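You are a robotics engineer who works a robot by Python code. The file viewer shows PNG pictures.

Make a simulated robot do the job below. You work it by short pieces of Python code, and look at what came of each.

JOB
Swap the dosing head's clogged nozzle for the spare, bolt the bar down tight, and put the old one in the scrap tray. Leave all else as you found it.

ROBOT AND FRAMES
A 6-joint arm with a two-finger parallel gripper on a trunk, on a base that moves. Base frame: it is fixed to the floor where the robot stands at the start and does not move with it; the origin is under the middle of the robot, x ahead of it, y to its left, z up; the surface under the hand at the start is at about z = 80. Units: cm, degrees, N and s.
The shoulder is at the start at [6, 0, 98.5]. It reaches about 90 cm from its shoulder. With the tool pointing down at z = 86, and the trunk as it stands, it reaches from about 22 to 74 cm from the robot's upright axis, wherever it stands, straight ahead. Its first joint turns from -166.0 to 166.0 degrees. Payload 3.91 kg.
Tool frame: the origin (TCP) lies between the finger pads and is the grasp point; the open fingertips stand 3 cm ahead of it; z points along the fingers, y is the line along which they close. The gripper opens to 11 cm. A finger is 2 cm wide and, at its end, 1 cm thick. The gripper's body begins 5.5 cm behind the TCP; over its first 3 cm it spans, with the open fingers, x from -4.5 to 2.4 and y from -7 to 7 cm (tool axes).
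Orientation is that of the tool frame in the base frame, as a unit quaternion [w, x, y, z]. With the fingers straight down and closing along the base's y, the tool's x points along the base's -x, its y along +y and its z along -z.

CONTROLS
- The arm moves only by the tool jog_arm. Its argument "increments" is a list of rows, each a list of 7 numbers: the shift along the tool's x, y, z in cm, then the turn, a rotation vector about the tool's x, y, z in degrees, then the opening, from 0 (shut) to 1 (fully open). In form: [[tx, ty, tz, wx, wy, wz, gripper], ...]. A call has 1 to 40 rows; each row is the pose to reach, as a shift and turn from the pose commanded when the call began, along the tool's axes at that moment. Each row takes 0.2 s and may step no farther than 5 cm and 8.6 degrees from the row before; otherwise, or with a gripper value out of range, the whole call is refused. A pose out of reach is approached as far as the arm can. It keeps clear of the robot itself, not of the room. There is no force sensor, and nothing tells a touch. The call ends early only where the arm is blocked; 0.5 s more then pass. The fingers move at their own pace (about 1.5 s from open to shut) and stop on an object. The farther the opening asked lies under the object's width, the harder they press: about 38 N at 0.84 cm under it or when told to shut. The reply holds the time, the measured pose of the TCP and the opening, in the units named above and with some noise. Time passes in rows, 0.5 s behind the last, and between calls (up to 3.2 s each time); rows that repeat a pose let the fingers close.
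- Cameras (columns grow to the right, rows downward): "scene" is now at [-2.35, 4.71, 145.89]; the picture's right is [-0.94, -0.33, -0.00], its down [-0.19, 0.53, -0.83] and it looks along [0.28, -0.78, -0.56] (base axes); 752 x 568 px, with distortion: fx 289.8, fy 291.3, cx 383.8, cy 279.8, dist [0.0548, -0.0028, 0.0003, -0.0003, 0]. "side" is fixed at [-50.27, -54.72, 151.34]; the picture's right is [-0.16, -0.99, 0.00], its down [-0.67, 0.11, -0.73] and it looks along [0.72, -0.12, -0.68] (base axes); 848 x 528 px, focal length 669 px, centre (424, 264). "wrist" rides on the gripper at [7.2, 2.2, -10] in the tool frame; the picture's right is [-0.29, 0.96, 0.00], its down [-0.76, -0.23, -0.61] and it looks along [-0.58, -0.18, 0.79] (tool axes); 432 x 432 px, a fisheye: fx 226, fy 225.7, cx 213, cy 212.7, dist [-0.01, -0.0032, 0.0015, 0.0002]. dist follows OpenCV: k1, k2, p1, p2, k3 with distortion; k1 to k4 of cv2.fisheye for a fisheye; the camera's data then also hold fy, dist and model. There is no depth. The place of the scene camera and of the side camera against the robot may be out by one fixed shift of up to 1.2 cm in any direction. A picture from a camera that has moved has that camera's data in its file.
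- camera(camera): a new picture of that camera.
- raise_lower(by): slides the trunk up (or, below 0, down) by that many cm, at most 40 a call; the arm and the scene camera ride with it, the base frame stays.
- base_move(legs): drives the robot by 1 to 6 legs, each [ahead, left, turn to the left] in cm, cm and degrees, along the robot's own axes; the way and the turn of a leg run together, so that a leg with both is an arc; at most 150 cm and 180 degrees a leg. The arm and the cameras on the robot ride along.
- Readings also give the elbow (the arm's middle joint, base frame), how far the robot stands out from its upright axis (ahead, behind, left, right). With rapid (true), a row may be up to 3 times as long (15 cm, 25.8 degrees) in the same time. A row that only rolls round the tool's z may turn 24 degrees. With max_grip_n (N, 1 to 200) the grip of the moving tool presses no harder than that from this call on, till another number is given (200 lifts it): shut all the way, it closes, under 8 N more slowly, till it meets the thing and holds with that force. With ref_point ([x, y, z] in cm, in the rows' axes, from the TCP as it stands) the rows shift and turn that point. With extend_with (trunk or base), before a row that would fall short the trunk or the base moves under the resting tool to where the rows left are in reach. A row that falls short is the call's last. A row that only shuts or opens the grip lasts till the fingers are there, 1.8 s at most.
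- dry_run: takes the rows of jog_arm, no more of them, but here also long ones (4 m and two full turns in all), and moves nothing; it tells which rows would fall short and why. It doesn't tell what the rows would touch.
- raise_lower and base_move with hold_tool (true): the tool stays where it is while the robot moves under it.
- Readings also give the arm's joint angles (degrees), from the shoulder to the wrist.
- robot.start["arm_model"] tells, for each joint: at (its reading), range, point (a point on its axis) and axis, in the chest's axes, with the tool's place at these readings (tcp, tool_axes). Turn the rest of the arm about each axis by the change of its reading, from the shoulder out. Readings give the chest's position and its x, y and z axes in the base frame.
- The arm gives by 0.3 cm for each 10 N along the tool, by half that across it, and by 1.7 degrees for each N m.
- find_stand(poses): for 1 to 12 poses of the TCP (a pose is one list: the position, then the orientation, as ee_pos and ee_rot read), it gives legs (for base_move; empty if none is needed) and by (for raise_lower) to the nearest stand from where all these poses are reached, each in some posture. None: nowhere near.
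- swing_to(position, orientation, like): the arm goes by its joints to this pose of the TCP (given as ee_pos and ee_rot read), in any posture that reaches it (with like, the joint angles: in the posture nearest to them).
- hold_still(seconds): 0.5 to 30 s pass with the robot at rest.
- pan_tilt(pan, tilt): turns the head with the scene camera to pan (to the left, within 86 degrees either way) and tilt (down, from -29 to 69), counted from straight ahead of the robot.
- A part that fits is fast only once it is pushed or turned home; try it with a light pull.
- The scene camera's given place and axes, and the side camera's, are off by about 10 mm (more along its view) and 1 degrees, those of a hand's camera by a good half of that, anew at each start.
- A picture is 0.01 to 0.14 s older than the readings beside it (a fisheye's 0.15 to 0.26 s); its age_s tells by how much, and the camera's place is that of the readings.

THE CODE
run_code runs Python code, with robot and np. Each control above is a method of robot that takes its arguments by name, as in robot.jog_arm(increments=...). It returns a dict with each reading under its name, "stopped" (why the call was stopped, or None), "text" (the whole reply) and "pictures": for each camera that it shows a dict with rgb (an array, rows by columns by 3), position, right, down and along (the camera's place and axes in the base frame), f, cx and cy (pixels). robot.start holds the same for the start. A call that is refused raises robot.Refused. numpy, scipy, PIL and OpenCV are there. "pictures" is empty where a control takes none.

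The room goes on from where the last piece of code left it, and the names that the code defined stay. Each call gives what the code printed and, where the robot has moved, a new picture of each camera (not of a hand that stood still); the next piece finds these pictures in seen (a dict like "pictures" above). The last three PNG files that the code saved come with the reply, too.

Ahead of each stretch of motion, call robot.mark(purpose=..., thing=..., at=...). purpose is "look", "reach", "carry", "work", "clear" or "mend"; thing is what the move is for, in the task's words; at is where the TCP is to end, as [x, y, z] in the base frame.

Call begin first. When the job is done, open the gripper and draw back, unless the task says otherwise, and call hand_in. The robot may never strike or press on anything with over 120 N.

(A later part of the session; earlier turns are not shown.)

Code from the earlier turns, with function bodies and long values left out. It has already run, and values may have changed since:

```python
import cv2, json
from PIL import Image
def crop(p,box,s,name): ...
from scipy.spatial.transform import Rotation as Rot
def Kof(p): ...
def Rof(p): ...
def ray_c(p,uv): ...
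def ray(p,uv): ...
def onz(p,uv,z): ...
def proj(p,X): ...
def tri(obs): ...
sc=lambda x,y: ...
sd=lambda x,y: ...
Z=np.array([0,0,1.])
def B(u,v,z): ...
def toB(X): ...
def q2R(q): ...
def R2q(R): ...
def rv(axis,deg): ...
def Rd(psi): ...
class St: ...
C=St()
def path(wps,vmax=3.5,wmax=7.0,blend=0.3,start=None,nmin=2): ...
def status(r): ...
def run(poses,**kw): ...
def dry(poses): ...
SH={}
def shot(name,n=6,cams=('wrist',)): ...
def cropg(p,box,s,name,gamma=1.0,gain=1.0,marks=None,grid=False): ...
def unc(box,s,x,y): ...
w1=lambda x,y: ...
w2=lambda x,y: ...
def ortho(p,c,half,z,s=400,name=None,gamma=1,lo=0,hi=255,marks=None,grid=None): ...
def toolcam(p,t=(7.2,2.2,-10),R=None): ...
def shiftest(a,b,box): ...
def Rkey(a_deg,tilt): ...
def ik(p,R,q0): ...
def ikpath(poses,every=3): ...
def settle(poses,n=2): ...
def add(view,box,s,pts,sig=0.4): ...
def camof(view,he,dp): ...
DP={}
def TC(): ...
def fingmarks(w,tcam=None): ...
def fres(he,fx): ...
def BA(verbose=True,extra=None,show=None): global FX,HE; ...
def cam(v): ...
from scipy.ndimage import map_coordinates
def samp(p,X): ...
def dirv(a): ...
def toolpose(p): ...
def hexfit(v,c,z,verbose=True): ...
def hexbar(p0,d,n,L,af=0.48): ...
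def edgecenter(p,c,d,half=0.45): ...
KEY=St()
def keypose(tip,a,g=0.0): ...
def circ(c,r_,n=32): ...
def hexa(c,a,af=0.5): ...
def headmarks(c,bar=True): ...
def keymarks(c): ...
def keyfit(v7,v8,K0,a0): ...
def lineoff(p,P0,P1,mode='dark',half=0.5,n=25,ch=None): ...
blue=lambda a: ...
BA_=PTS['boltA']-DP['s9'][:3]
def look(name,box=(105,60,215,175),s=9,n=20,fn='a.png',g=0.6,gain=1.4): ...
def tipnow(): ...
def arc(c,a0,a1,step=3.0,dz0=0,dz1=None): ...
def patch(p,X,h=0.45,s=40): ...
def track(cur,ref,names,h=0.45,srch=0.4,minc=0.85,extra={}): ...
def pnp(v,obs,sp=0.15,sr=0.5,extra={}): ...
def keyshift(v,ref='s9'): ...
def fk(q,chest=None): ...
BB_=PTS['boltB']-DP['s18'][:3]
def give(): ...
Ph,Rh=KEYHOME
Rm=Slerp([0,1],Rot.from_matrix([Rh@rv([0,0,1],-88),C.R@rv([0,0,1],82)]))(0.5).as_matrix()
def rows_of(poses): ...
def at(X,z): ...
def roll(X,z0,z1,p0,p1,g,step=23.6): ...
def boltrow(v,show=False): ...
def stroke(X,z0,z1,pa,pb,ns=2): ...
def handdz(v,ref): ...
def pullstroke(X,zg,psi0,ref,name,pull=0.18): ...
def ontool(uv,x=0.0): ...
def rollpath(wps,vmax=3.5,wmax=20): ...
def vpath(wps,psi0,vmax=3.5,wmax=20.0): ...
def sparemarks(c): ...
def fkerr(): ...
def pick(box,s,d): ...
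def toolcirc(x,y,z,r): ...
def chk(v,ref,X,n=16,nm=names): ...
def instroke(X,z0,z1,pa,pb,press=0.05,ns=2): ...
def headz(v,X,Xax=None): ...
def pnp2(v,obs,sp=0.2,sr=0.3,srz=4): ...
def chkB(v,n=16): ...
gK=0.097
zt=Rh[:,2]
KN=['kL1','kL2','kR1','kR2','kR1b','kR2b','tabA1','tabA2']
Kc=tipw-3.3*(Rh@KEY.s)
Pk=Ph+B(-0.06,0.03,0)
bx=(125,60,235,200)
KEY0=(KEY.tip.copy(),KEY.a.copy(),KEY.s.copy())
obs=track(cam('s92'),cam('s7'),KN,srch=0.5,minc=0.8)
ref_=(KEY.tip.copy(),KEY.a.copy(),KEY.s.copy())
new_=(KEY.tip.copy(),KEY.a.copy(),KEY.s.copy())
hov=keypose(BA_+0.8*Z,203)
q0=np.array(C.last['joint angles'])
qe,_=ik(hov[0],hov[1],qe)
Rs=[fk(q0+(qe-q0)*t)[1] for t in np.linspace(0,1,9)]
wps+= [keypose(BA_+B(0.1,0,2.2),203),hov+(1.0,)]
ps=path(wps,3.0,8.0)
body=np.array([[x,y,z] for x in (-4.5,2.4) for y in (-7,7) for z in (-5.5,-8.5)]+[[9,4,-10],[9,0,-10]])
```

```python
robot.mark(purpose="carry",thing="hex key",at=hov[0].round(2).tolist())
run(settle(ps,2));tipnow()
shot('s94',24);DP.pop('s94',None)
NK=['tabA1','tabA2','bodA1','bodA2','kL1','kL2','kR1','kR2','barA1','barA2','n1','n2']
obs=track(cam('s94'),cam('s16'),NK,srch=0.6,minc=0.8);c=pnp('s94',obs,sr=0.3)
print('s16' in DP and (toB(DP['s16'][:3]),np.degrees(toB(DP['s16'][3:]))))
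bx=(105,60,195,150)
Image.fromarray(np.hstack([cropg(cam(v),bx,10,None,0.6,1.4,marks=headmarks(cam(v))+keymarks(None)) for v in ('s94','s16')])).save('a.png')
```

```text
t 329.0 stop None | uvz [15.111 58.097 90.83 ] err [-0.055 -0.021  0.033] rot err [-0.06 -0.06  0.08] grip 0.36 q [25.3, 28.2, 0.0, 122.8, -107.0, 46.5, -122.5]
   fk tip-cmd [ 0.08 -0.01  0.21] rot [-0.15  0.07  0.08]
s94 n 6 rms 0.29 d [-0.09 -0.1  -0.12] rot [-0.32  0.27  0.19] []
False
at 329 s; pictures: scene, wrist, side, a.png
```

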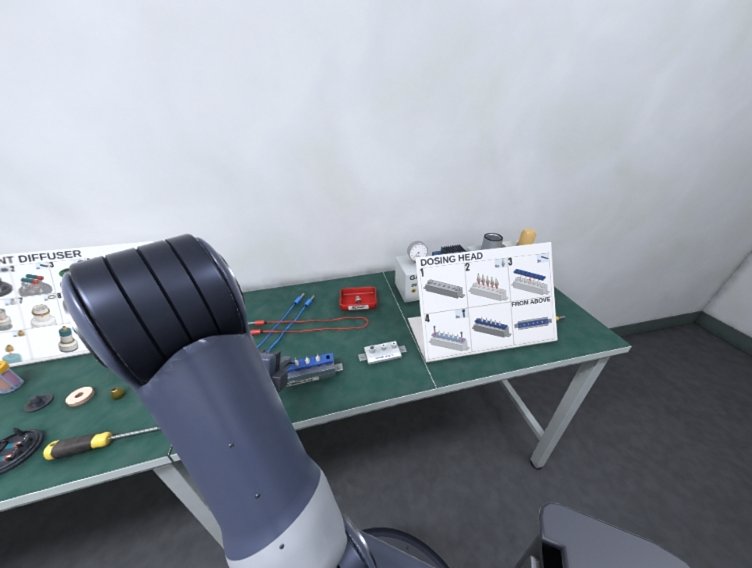

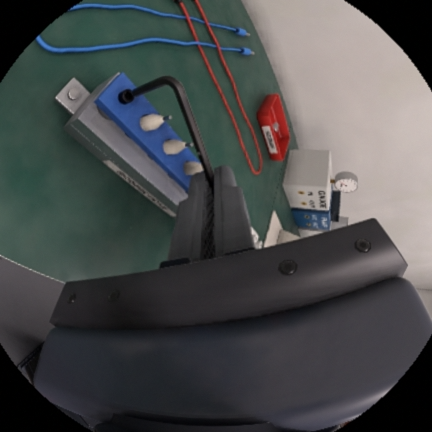

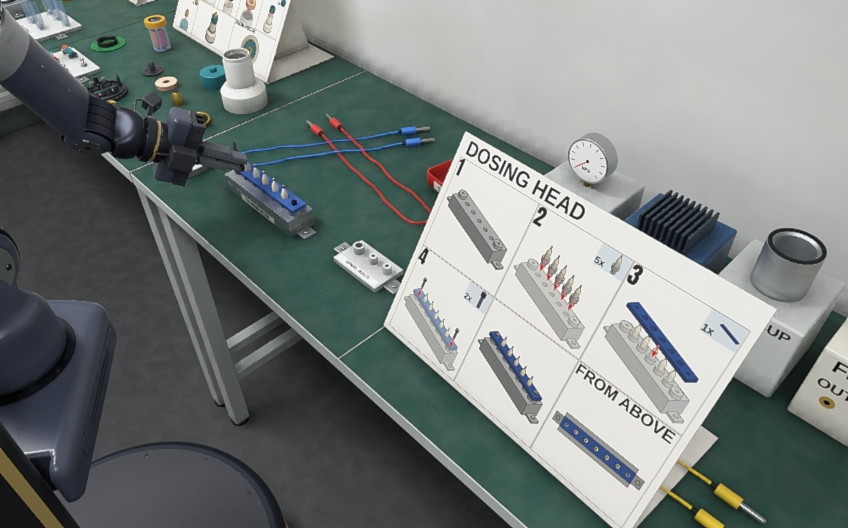

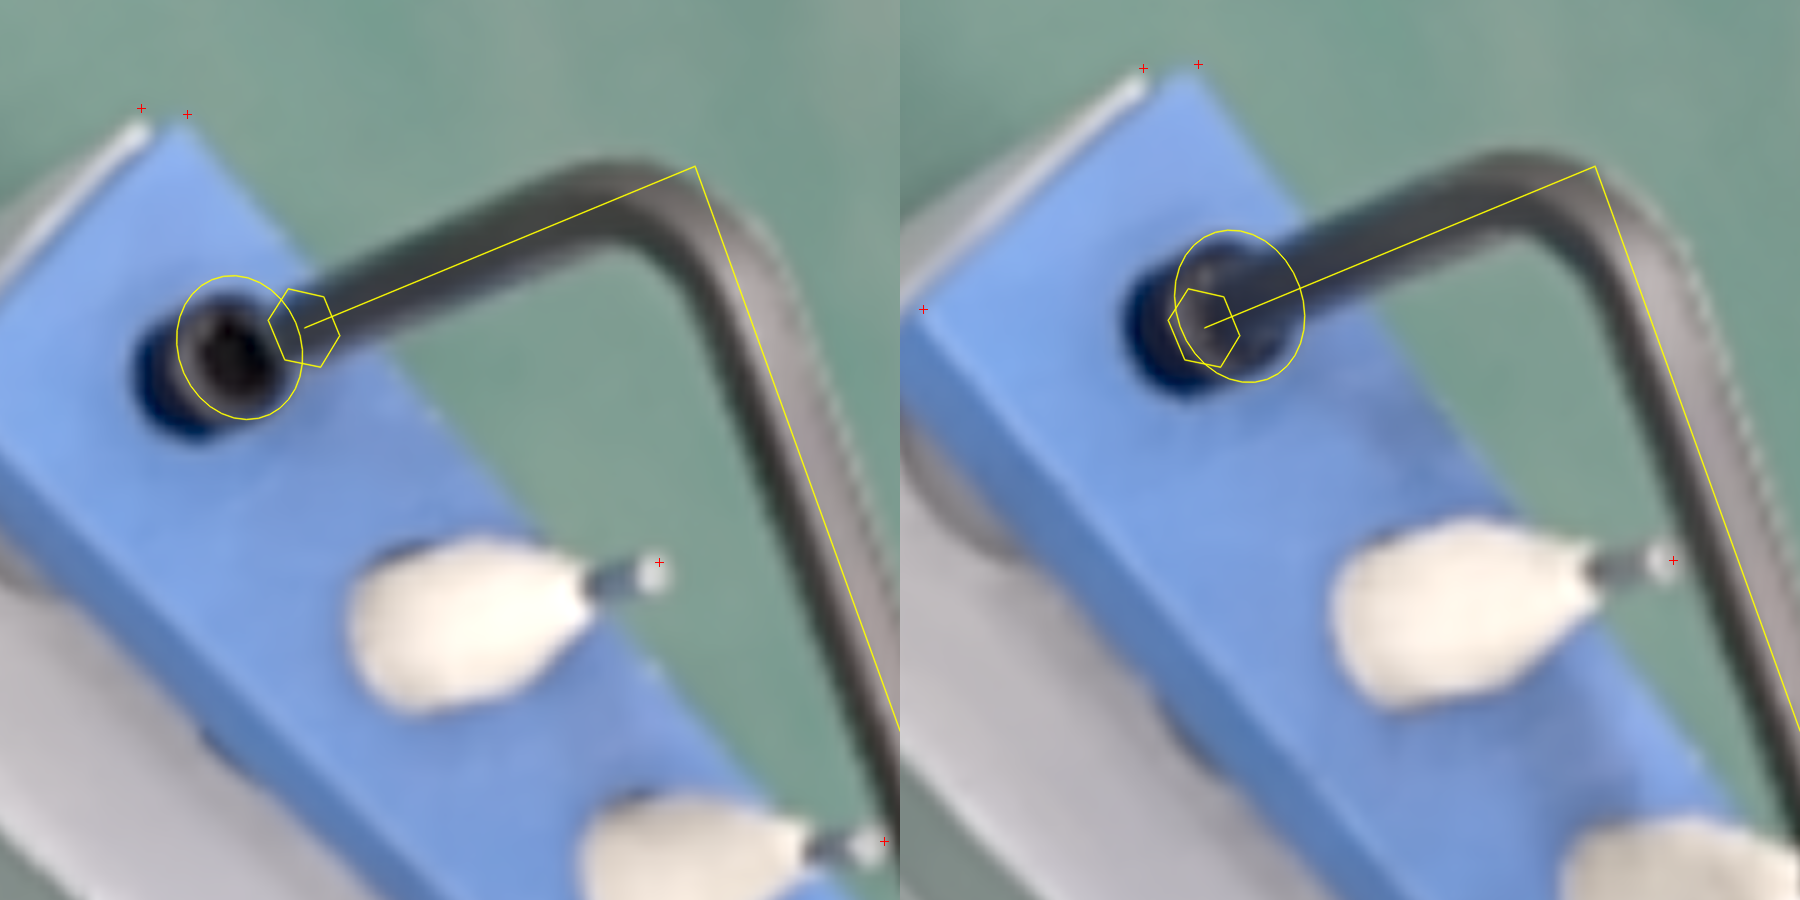

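```python
c=cam('s94');tp=c['pt']+c['Rt']@KEY.tip;print('tip',toB(tp).round(3),toB(BA_))
# independent: place of the head's centre along the camera ray, for the head top at 85.52
def hexpts(c0,a,r=0.24): 
    th=np.radians(a+np.arange(0,361,60));return np.c_[c0[0]+r*np.cos(th),c0[1]+r*np.sin(th)]
ims=[]
for v in ('s94','s9','s18'):
    X=BA_ if v!='s18' else BB_
    cc=cam(v);t=cc['pt']+cc['Rt']@(KEY.tip if v=='s94' else KEY0[0]);print(v,toB(t).round(2))
    b,_=ortho(cc,toB(X)[:2],0.9,85.52,s=330,lo=10,hi=130,gamma=0.8,marks=[toB(t)[:2]],grid=0.5);ims.append(b)
Image.fromarray(np.hstack(ims)).save('a.png')
```

```text
tip [20.778 62.632 86.289] [20.828 62.729 85.556]
s94 [20.78 62.63 86.29]
s9 [20.77 62.7  86.47]
s18 [ 4.41 62.68 86.12]
at 329 s; pictures: a.png
```

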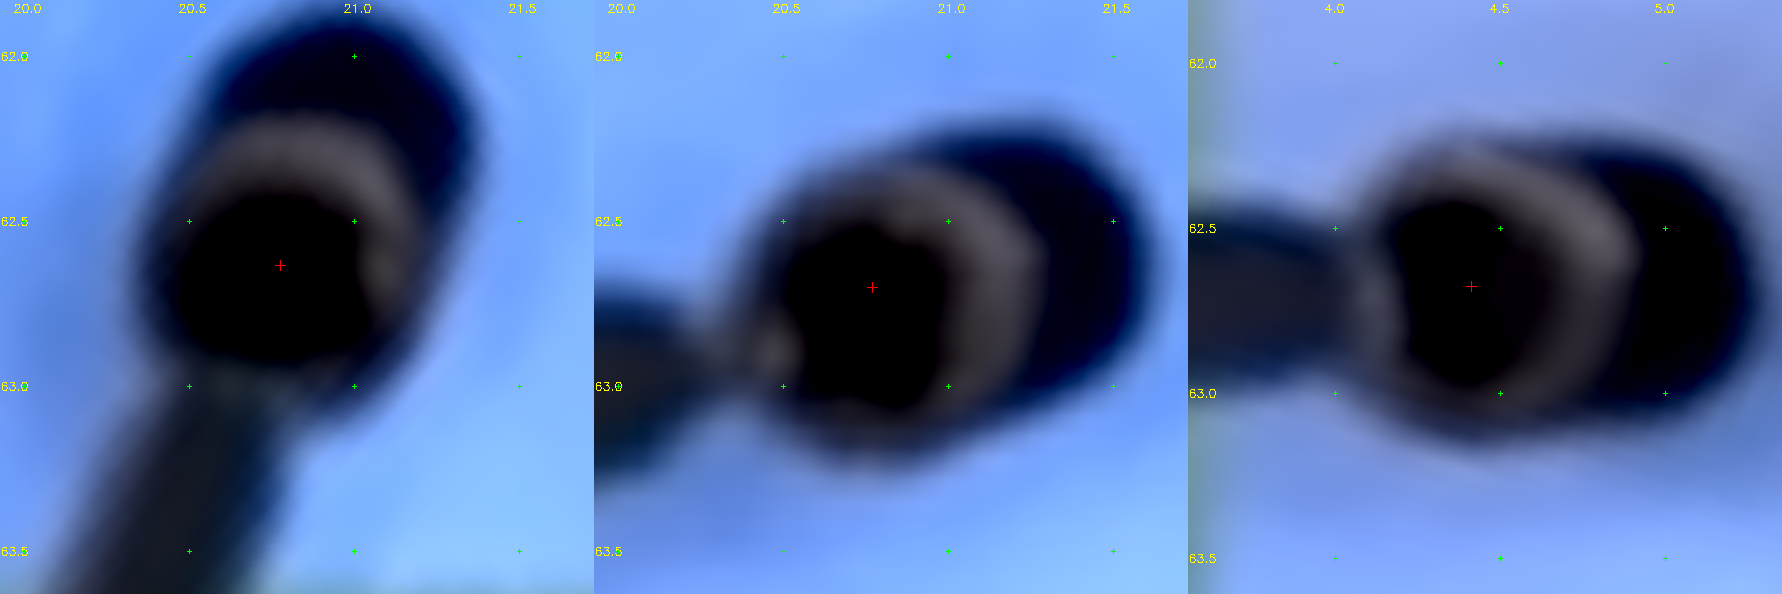

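```python
cA=BA_+B(-0.015,0.025,0)
robot.mark(purpose="work",thing="bolt",at=keypose(cA-0.35*Z,210)[0].round(2).tolist())
ps=[keypose(cA+dz*Z,a) for dz,a in ((0.5,204.5),(0.2,206),(0.0,207.5),(-0.15,209),(-0.3,210),(-0.38,210.5))]
run(settle(ps,2));tipnow();give()
def keyshift(v,ref='s94'):
    """displacement of the key in the picture (px): bend, and short arm near the tip"""
    out=[]
    for (x0,y0,x1,y1) in ((158,70,190,100),(144,78,160,96)):
        def mask(im):
            g=im[...,1]-0.6*im[...,0];return g
        a=cv2.resize(SH[ref]['f32'].mean(2)[y0:y1,x0:x1],None,fx=10,fy=10,interpolation=cv2.INTER_CUBIC)
        b=cv2.resize(SH[v]['f32'].mean(2)[y0-4:y1+4,x0-4:x1+4],None,fx=10,fy=10,interpolation=cv2.INTER_CUBIC)
        m=cv2.matchTemplate(b,a,cv2.TM_CCOEFF_NORMED);j,i=np.unravel_index(m.argmax(),m.shape);out.append(((i-40)/10,(j-40)/10,round(float(m.max()),2)))
    return out
def kchk(v,refv,X,n=20,nm=NK):
    shot(v,n);DP.pop(v,None);obs=track(cam(v),cam(refv),nm,srch=0.6,minc=0.8);c=pnp(v,obs,sr=0.4)
    print('    rigid tip',toB(c['pt']+c['Rt']@KEY.tip-X).round(2),'key shift px',keyshift(v));return c
c=kchk('s95','s94',BA_)
Image.fromarray(np.hstack([cropg(cam(v),bx,10,None,0.6,1.4,marks=keymarks(None)[1:]) for v in ('s95','s15')])).save('a.png')
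```

```text
t 330.7 stop None | uvz [15.717 57.409 90.04 ] err [-0.084 -0.034  0.423] rot err [-0.41  0.33 -0.21] grip 0.4 q [21.0, 31.6, 0.0, 119.8, -96.2, 52.3, -123.0]
   fk tip-cmd [0.14 0.01 0.49] rot [-0.52  0.23 -0.07]
   give ccw -0.10 radial -0.09 up 0.26 | rot z -0.21/-0.07 about lever 0.19/0.34 pitch 0.49/0.46
s95 n 6 rms 0.42 d [-0.2  -0.1   0.01] rot [-0.58  1.24  0.08] []
    rigid tip [-0.11 -0.04 -0.2 ] key shift px [(np.float64(0.8), np.float64(-0.4), 0.99), (np.float64(3.9), np.float64(-2.0), 0.99)]
at 331 s; pictures: scene, wrist, side, a.png
```

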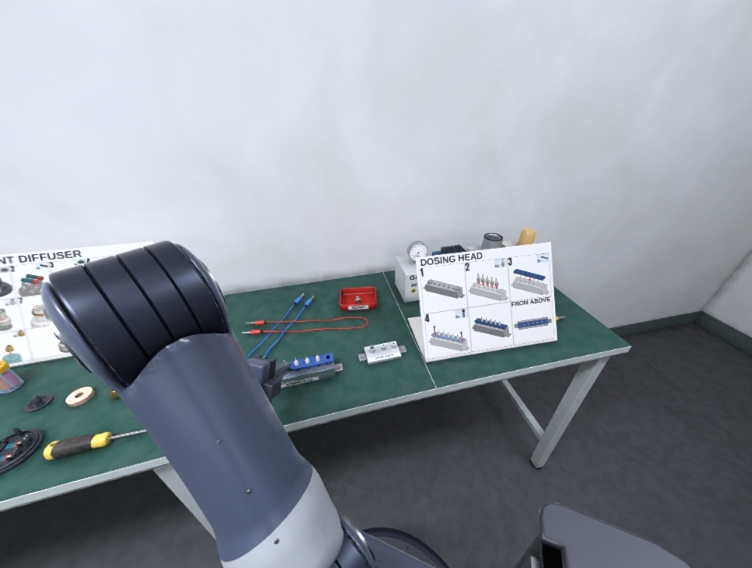

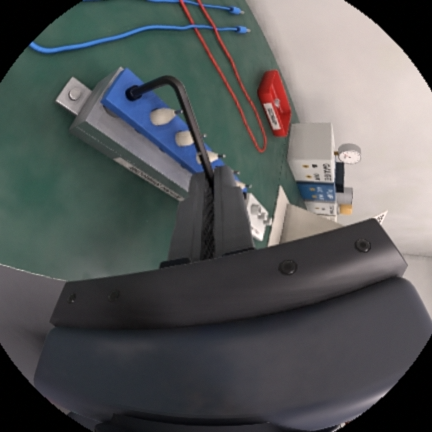

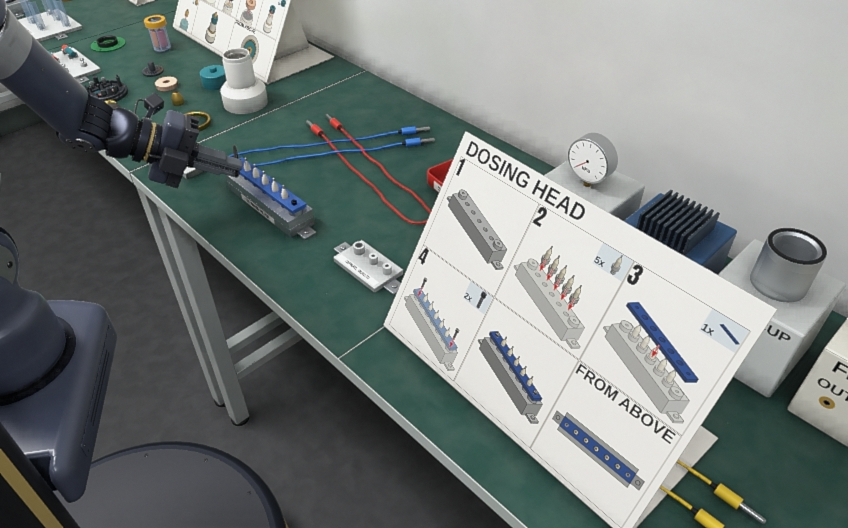

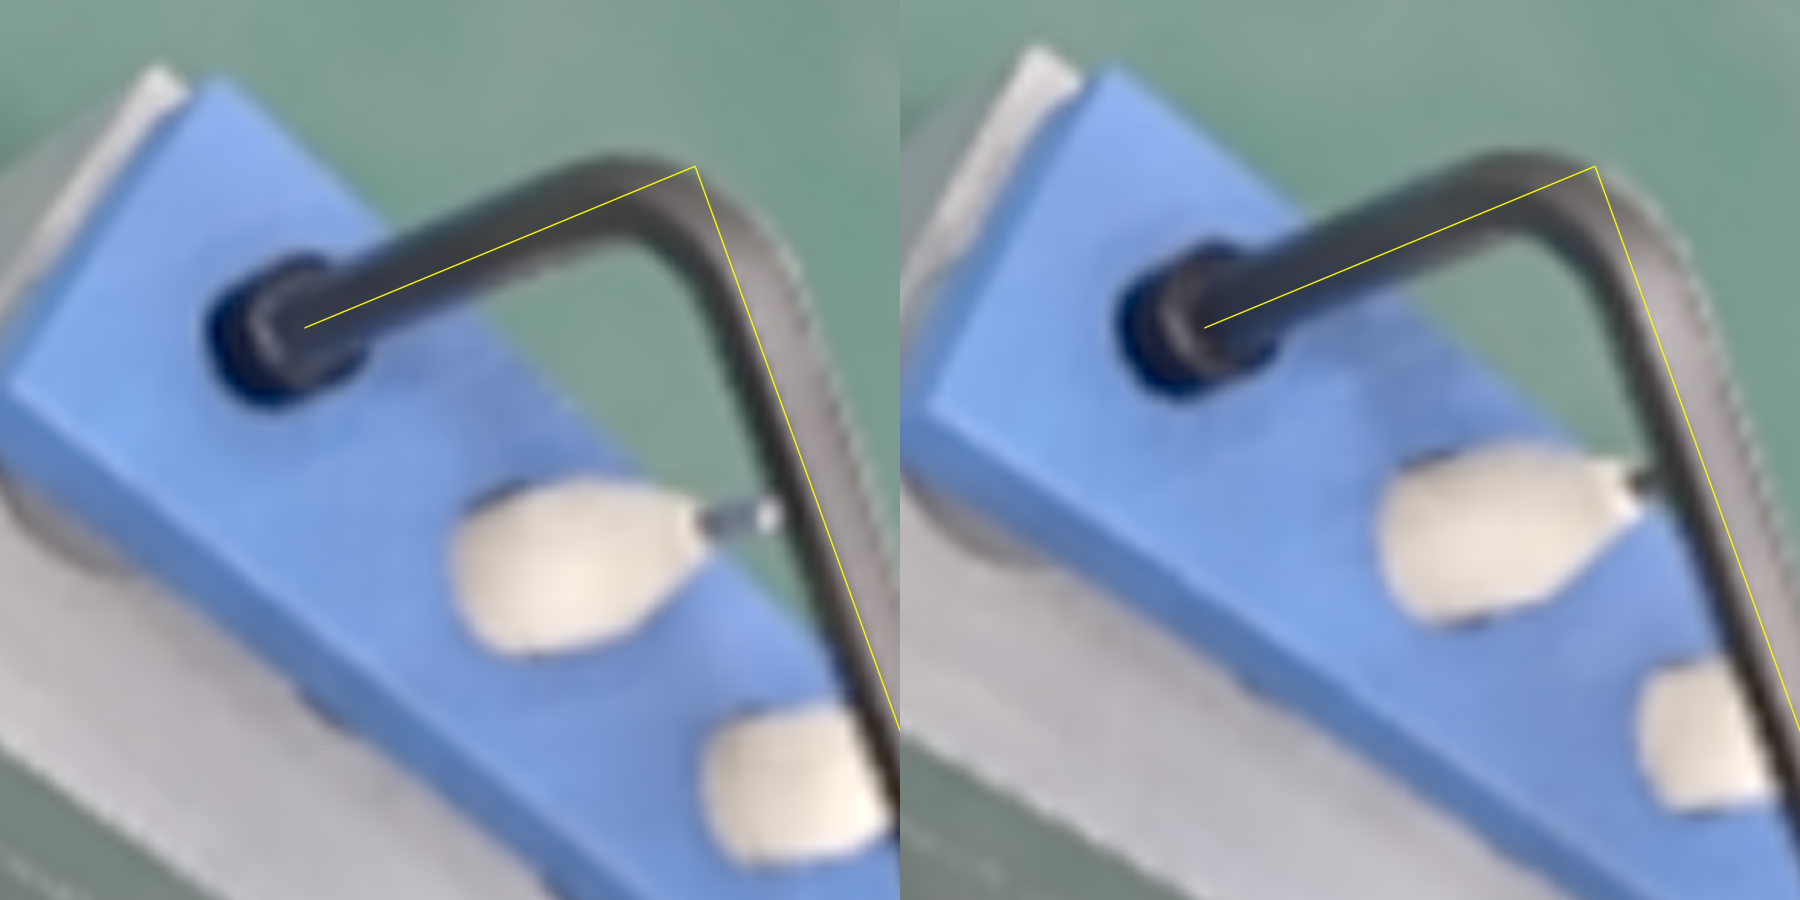

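```python
tcm=TC()
P_t=proj(tcm,KEY.tip)[0];P_b=proj(tcm,KEY.tip-3.3*KEY.s)[0];dS=(P_t-P_b)/np.linalg.norm(P_t-P_b);nS=np.array([-dS[1],dS[0]])
def prof(v,p0,d,t,w=(0,)):
    g=SH[v]['f32'][...,2]
    n=np.array([-d[1],d[0]])
    return np.mean([map_coordinates(g,[(p0+k*n)[1]+t*d[1],(p0+k*n)[0]+t*d[0]],order=3) for k in w],0)
def seat(v):
    # far edge of the head's foot along the short arm, and the long arm's inner edge near the bend
    t=np.arange(3,18,0.05);pr=prof(v,P_t,dS,t,(-1.5,0,1.5));lo=pr.min();hi=np.median(pr[-40:]);i=np.where(pr<(lo+hi)/2)[0].max();foot=t[i]
    Pl=proj(tcm,KEY.tip-3.3*KEY.s+1.6*KEY.a)[0];g=SH[v]['f32'][...,1];t=np.arange(0,9,0.05)
    pr=np.mean([map_coordinates(g,[(Pl+k*nS)[1]+t*dS[1],(Pl+k*nS)[0]+t*dS[0]],order=3) for k in (-2,0,2)],0);lev=t[np.argmax(np.gradient(pr))]
    return round(foot,2),round(lev,2),round(foot-lev,2)
vs=['s10','s11','s12','s13','s14','s15','s16','s19','s20','s21','s22','s23','s95']
for v in vs: print(v,seat(v))
ims=[]
for v in vs[:7]+['s95']:
    b=cropg(SH[v],(118,70,186,112),7,None,0.6,1.4);cv2.putText(b,v,(5,20),0,0.7,(255,0,0),2);ims.append(b)
Image.fromarray(np.vstack([np.hstack(ims[:4]),np.hstack(ims[4:])])).save('a.png')
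```

```text
s10 (np.float64(11.3), np.float64(5.35), np.float64(5.95))
s11 (np.float64(10.7), np.float64(5.05), np.float64(5.65))
s12 (np.float64(9.55), np.float64(5.35), np.float64(4.2))
s13 (np.float64(9.45), np.float64(5.05), np.float64(4.4))
s14 (np.float64(8.15), np.float64(4.55), np.float64(3.6))
s15 (np.float64(8.85), np.float64(8.2), np.float64(0.65))
s16 (np.float64(8.2), np.float64(5.0), np.float64(3.2))
s19 (np.float64(8.15), np.float64(5.0), np.float64(3.15))
s20 (np.float64(8.1), np.float64(4.85), np.float64(3.25))
s21 (np.float64(8.25), np.float64(4.9), np.float64(3.35))
s22 (np.float64(8.65), np.float64(5.15), np.float64(3.5))
s23 (np.float64(8.45), np.float64(5.35), np.float64(3.1))
s95 (np.float64(10.2), np.float64(4.55), np.float64(5.65))
at 331 s; pictures: a.png
```

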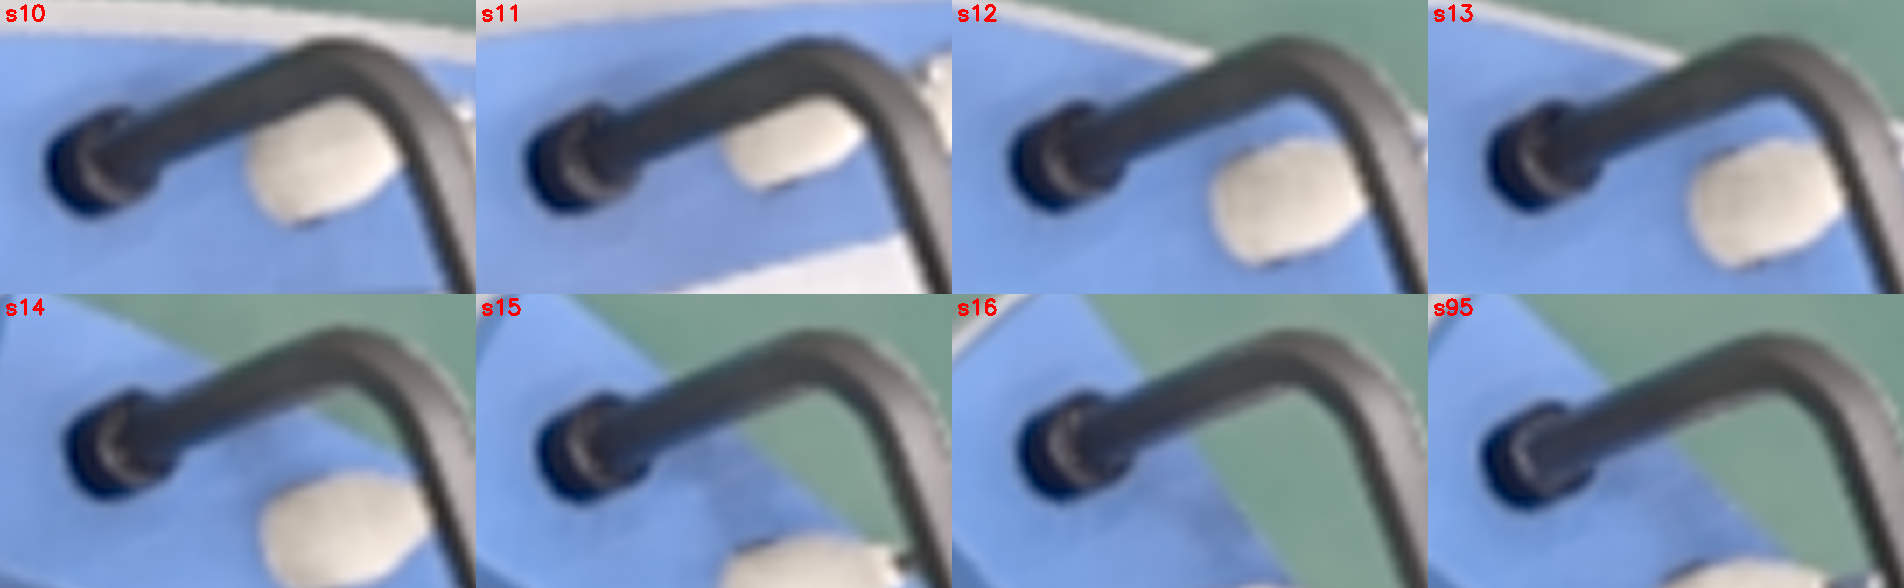

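```python
def kk(v,n=16):
    shot(v,n);tipnow();give();print('   seat',seat(v))
    return cropg(SH[v],(105,60,195,130),10,None,0.6,1.4,marks=keymarks(None)[1:])
run(settle(arc(cA,210.5,226,2.6,-0.28,-0.30),2));b=kk('s96');Image.fromarray(b).save('a.png')
```

```text
t 332.4 stop None | uvz [17.339 56.303 89.93 ] err [-0.064  0.006  0.233] rot err [-0.47  0.17  0.02] grip 0.4 q [15.5, 35.6, 0.0, 111.2, -75.7, 63.3, -127.5]
   fk tip-cmd [0.06 0.01 0.33] rot [-0.52  0.09 -0.05]
   give ccw -0.06 radial -0.02 up 0.11 | rot z 0.02/-0.05 about lever 0.20/0.29 pitch 0.45/0.44
   seat (np.float64(10.0), np.float64(5.9), np.float64(4.1))
at 332 s; pictures: scene, wrist, side, a.png
```

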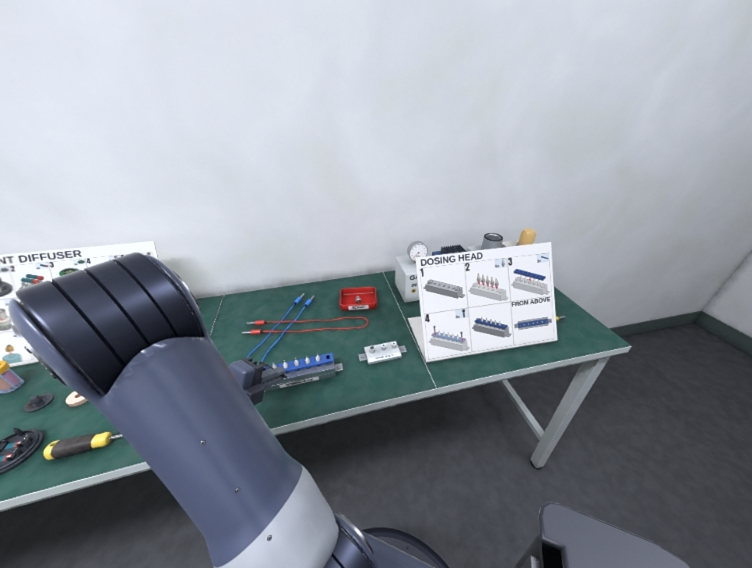

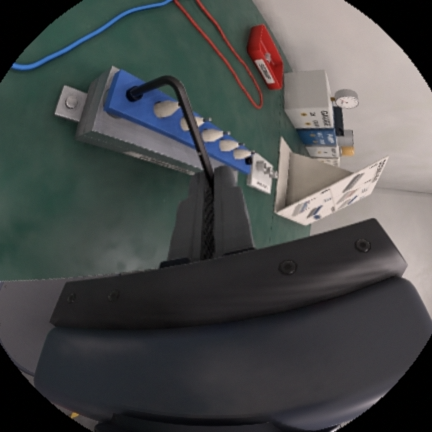

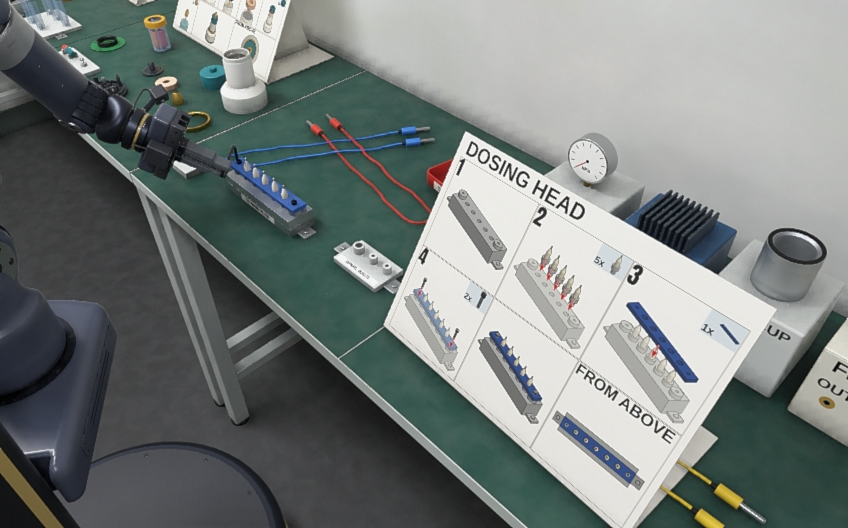

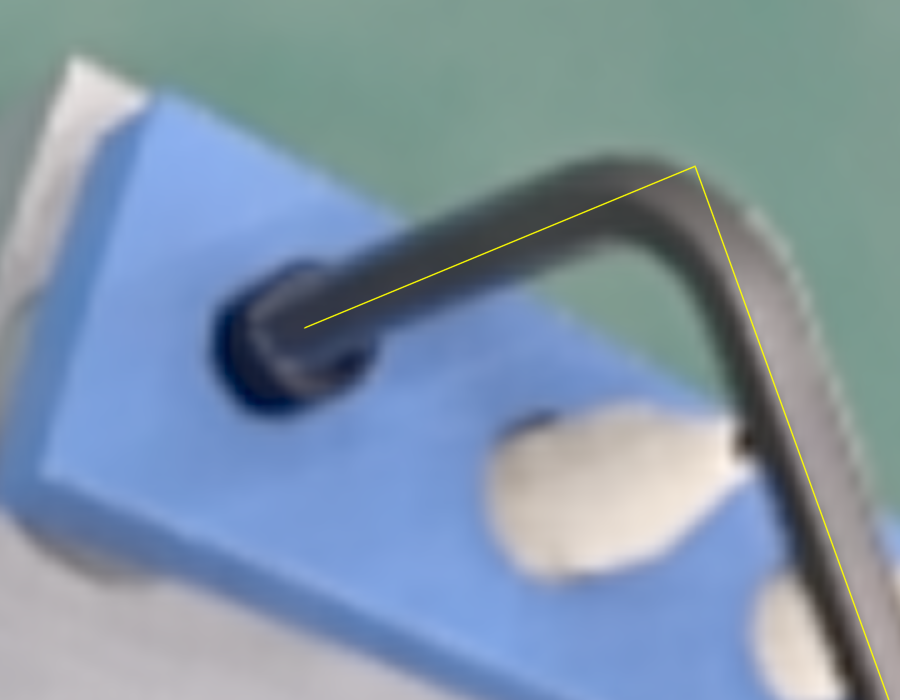

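```python
ims=[]
for v in ('s95','s96','s10','s14'):
    sv=DP.pop(v,None);cc=cam(v)
    if sv is not None: DP[v]=sv
    tipT=KEY.tip if v in('s95','s96') else KEY0[0]
    t=cc['pt']+cc['Rt']@tipT;zt_=t[2] if v!='s14' else t[2]+0.25
    print(v,toB(t).round(2))
    aa=toB(cc['Rt']@KEY.a);a=np.degrees(np.arctan2(aa[1],aa[0]))
    b,_=ortho(cc,toB(t)[:2],0.9,zt_,s=270,lo=5,hi=110,gamma=0.8,marks=[toB(t)[:2],hexpts(toB(t),a,0.23)],grid=0.5);ims.append(b)
Image.fromarray(np.hstack(ims)).save('a.png')
```

```text
s95 [20.81 62.75 85.18]
s96 [20.81 62.75 85.26]
s10 [20.82 62.72 85.36]
s14 [20.81 62.73 85.14]
at 332 s; pictures: a.png
```

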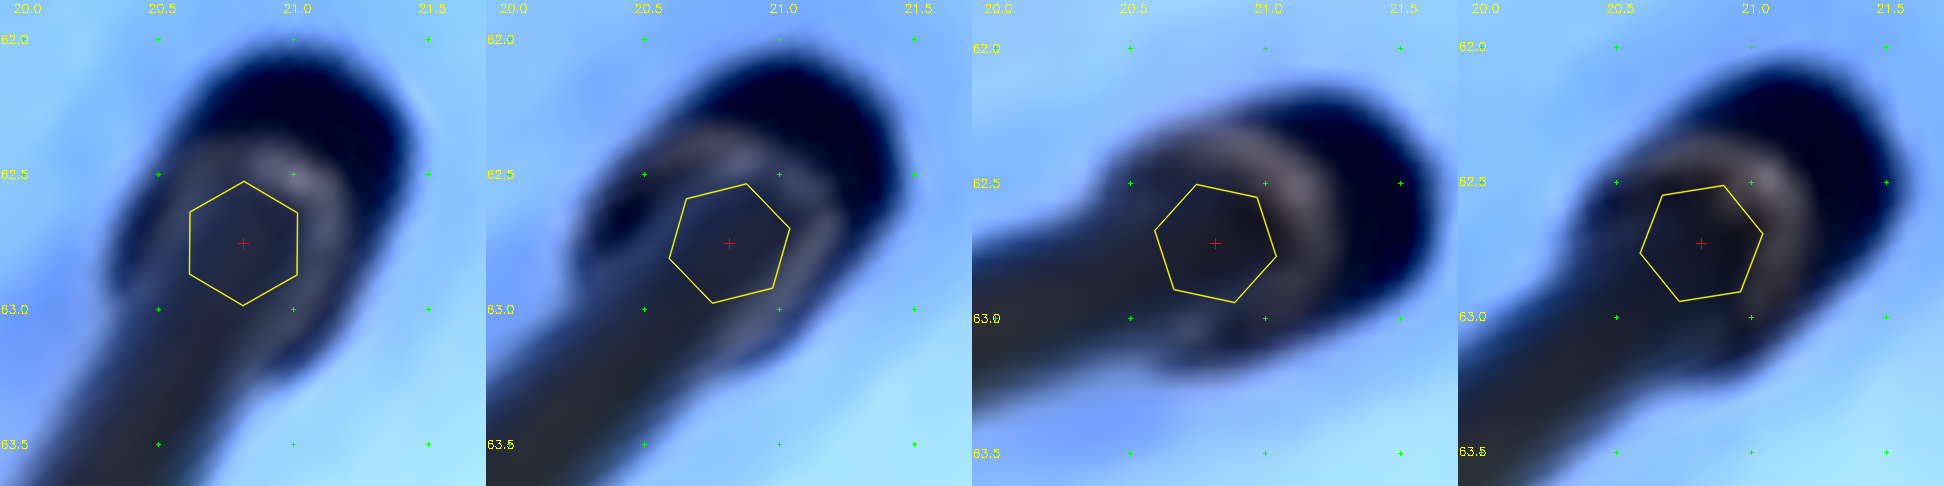

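```python
def harm(v,c0,lev=None):
    cc=cam(v);th=np.radians(np.arange(0,360,5));rr=np.arange(0.05,0.45,0.005)
    g=SH[v]['f32'][...,0]
    for it in range(3):
        R=[]
        for t in th:
            X=np.array([B(c0[0]+r*np.cos(t),c0[1]+r*np.sin(t),85.52) for r in rr]);q=proj(cc,X)
            pr=map_coordinates(g,[q[:,1],q[:,0]],order=3);gr=np.gradient(pr);m=(rr>0.14)&(rr<0.36);R.append(rr[m][np.argmax(gr[m])])
        R=np.array(R);c0=c0+np.array([np.mean(R*np.cos(th)),np.mean(R*np.sin(th))])*2
    h=np.mean(R*np.exp(6j*th))*2
    print(v,c0.round(3),'r',R.mean().round(3),'h6 %.3f corner at %.0f'%(abs(h),np.degrees(np.angle(h))/6%60));return c0,R
ims=[]
for v,c0 in (('s94',(20.76,62.66)),('s9',(20.77,62.77)),('s18',(4.43,62.7)),('s24',(4.45,62.7))):
    c1,R=harm(v,np.array(c0));th=np.radians(np.arange(0,360,5))
    b,raw=ortho(cam(v),c1,0.7,85.52,s=340,lo=0,hi=75,gamma=1)
    g=np.clip(raw[...,0]/55,0,1);ims.append((np.dstack([g]*3)*255).astype(np.uint8))
Image.fromarray(np.hstack(ims)).save('a.png')
Image.fromarray(np.hstack([np.kron((np.clip(SH[v]['f32'][85:106,118:139,0]/60,0,1)*255).astype(np.uint8),np.ones((22,22),np.uint8)) for v in ('s94','s9','s18','s24')])).save('b.png')
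```

```text
s94 [20.725 62.664] r 0.307 h6 0.018 corner at 20
s9 [20.753 62.765] r 0.291 h6 0.010 corner at 19
s18 [ 4.424 62.666] r 0.286 h6 0.009 corner at 36
s24 [ 4.4  62.75] r 0.273 h6 0.012 corner at 17
at 332 s; pictures: a.png, b.png
```

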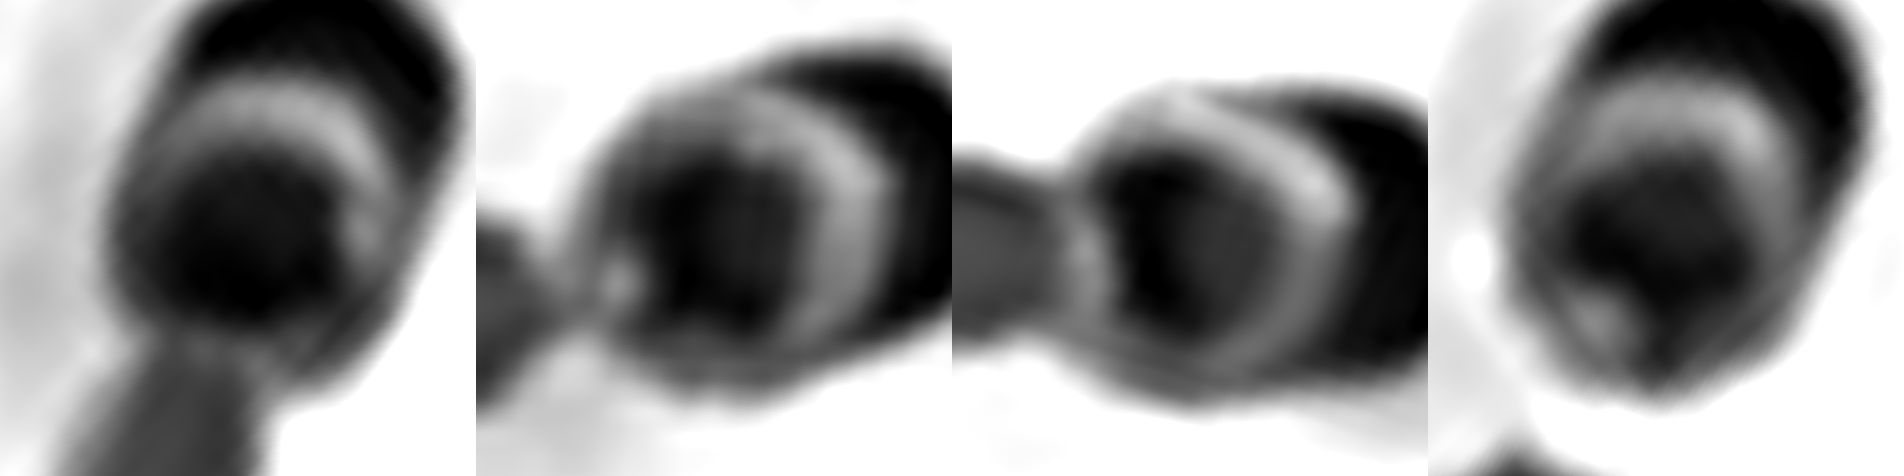

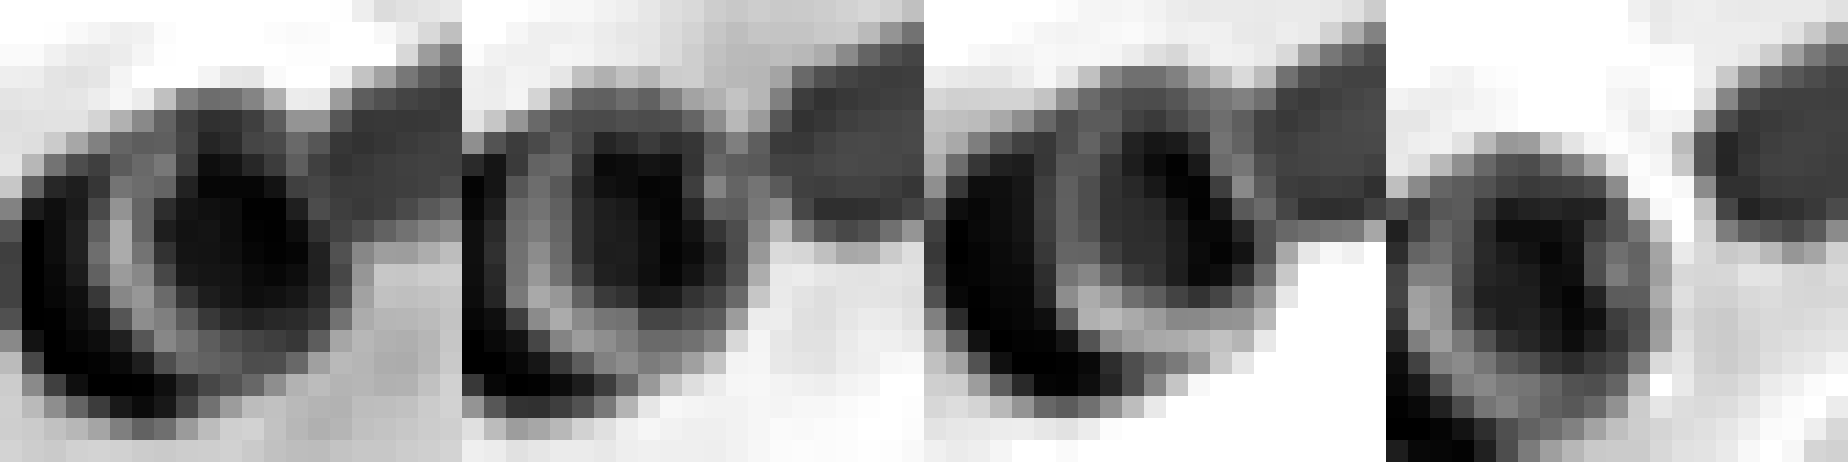

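```python
cA=cA+B(-0.09,-0.025,0)
ps=[keypose(cA+0.0*Z,227),keypose(cA-0.1*Z,228.5)]+arc(cA,228.5,241,2.5,-0.22,-0.30)
run(settle(ps,2));b=kk('s97')
def kortho(v):
    sv=DP.pop(v,None);cc=cam(v)
    if sv is not None: DP[v]=sv
    t=cc['pt']+cc['Rt']@KEY.tip;aa=toB(cc['Rt']@KEY.a);a=np.degrees(np.arctan2(aa[1],aa[0]))
    return ortho(cc,toB(t)[:2],1.0,t[2],s=350,lo=5,hi=110,gamma=0.8,marks=[toB(t)[:2],hexpts(toB(t),a,0.23),toB(t)[:2]+0.44*np.c_[np.cos(np.linspace(0,6.283,40)),np.sin(np.linspace(0,6.283,40))]],grid=0.5)[0]
Image.fromarray(np.hstack([b,kortho('s97')])).save('a.png')
```

```text
t 334.4 stop None | uvz [18.983 55.553 89.92 ] err [-0.117 -0.057  0.223] rot err [-0.66  0.09 -0.07] grip 0.4 q [13.3, 40.2, 0.0, 101.2, -61.3, 74.5, -128.8]
   fk tip-cmd [ 0.12 -0.02  0.35] rot [-0.61  0.05  0.05]
   give ccw -0.13 radial 0.01 up 0.11 | rot z -0.07/0.05 about lever 0.25/0.25 pitch 0.62/0.56
   seat (np.float64(10.25), np.float64(5.0), np.float64(5.25))
at 334 s; pictures: scene, wrist, side, a.png
```

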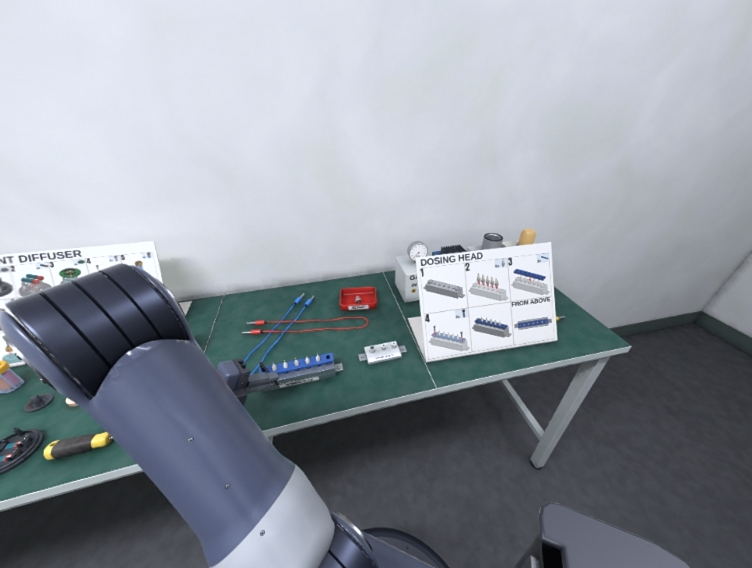

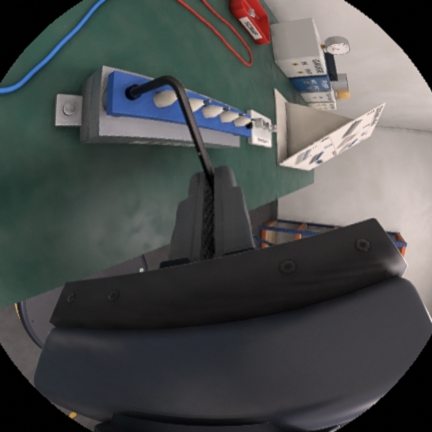

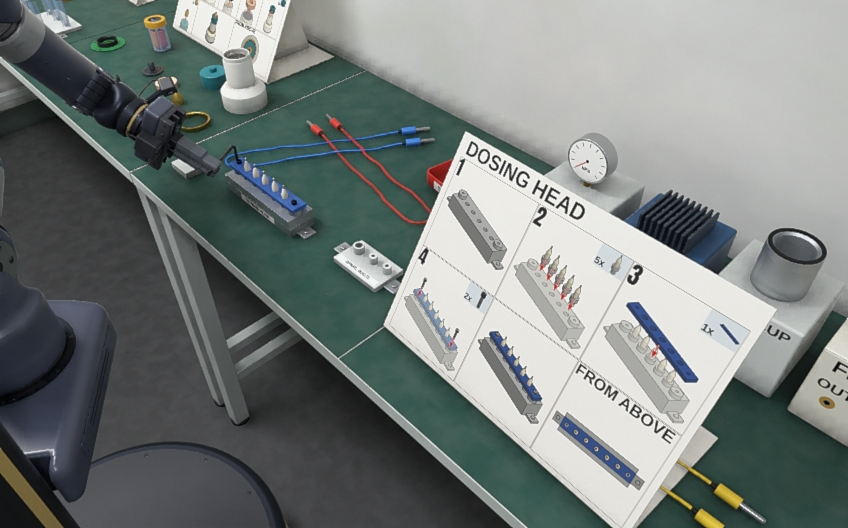

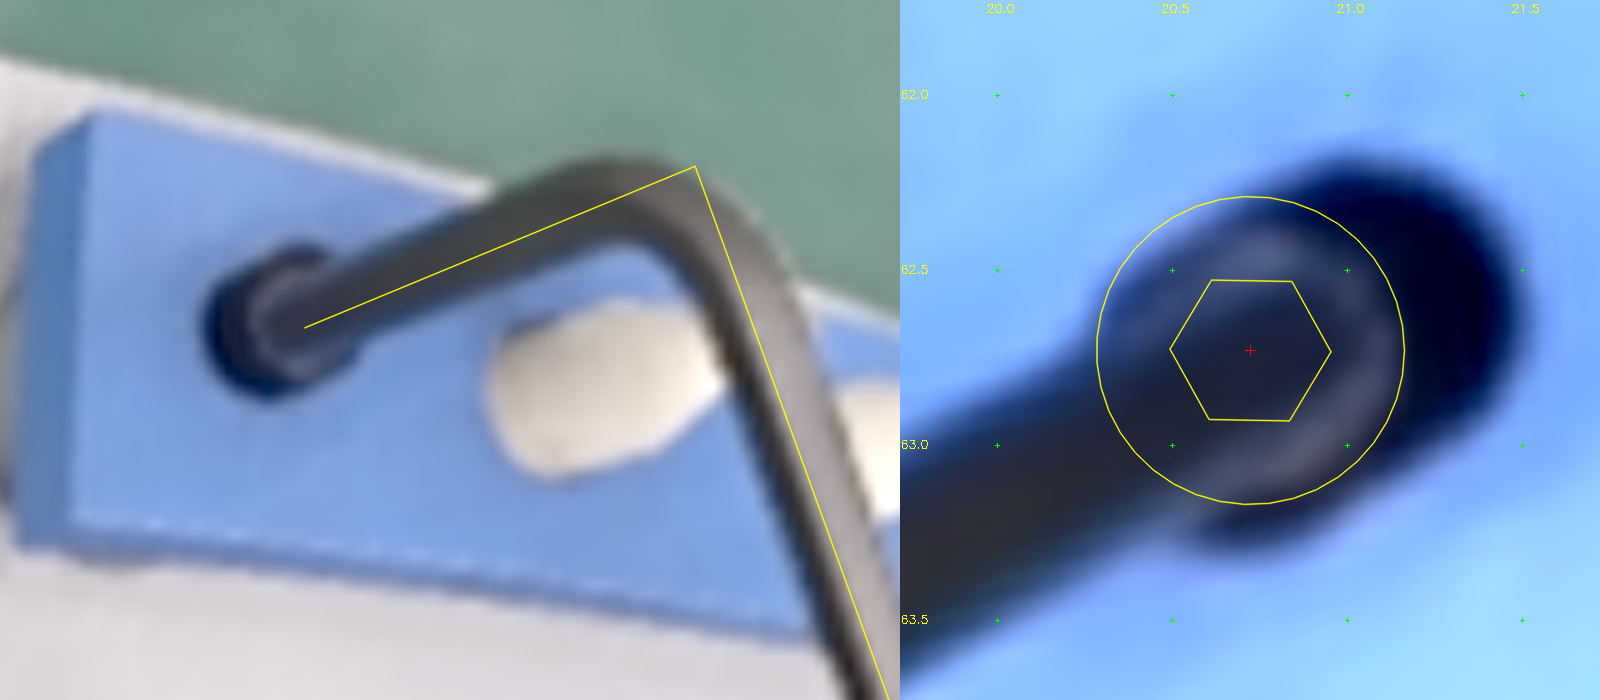

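```python
cA=cA+B(0.025,0.06,0)
ps=[keypose(cA-0.12*Z,242)]+arc(cA,242,254,2.0,-0.22,-0.32)
run(settle(ps,2));b=kk('s98')
Image.fromarray(np.hstack([b,kortho('s98')])).save('a.png')
```

```text
t 336.2 stop None | uvz [20.723 55.511 89.88 ] err [-0.045  0.024  0.203] rot err [-0.6   0.1   0.22] grip 0.4 q [13.4, 44.7, 0.0, 91.4, -51.7, 84.3, -128.5]
   fk tip-cmd [0.11 0.04 0.43] rot [-0.67  0.04  0.21]
   give ccw -0.08 radial -0.02 up 0.18 | rot z 0.22/0.21 about lever 0.07/0.14 pitch 0.60/0.65
   seat (np.float64(10.55), np.float64(5.0), np.float64(5.55))
at 336 s; pictures: scene, wrist, side, a.png
```

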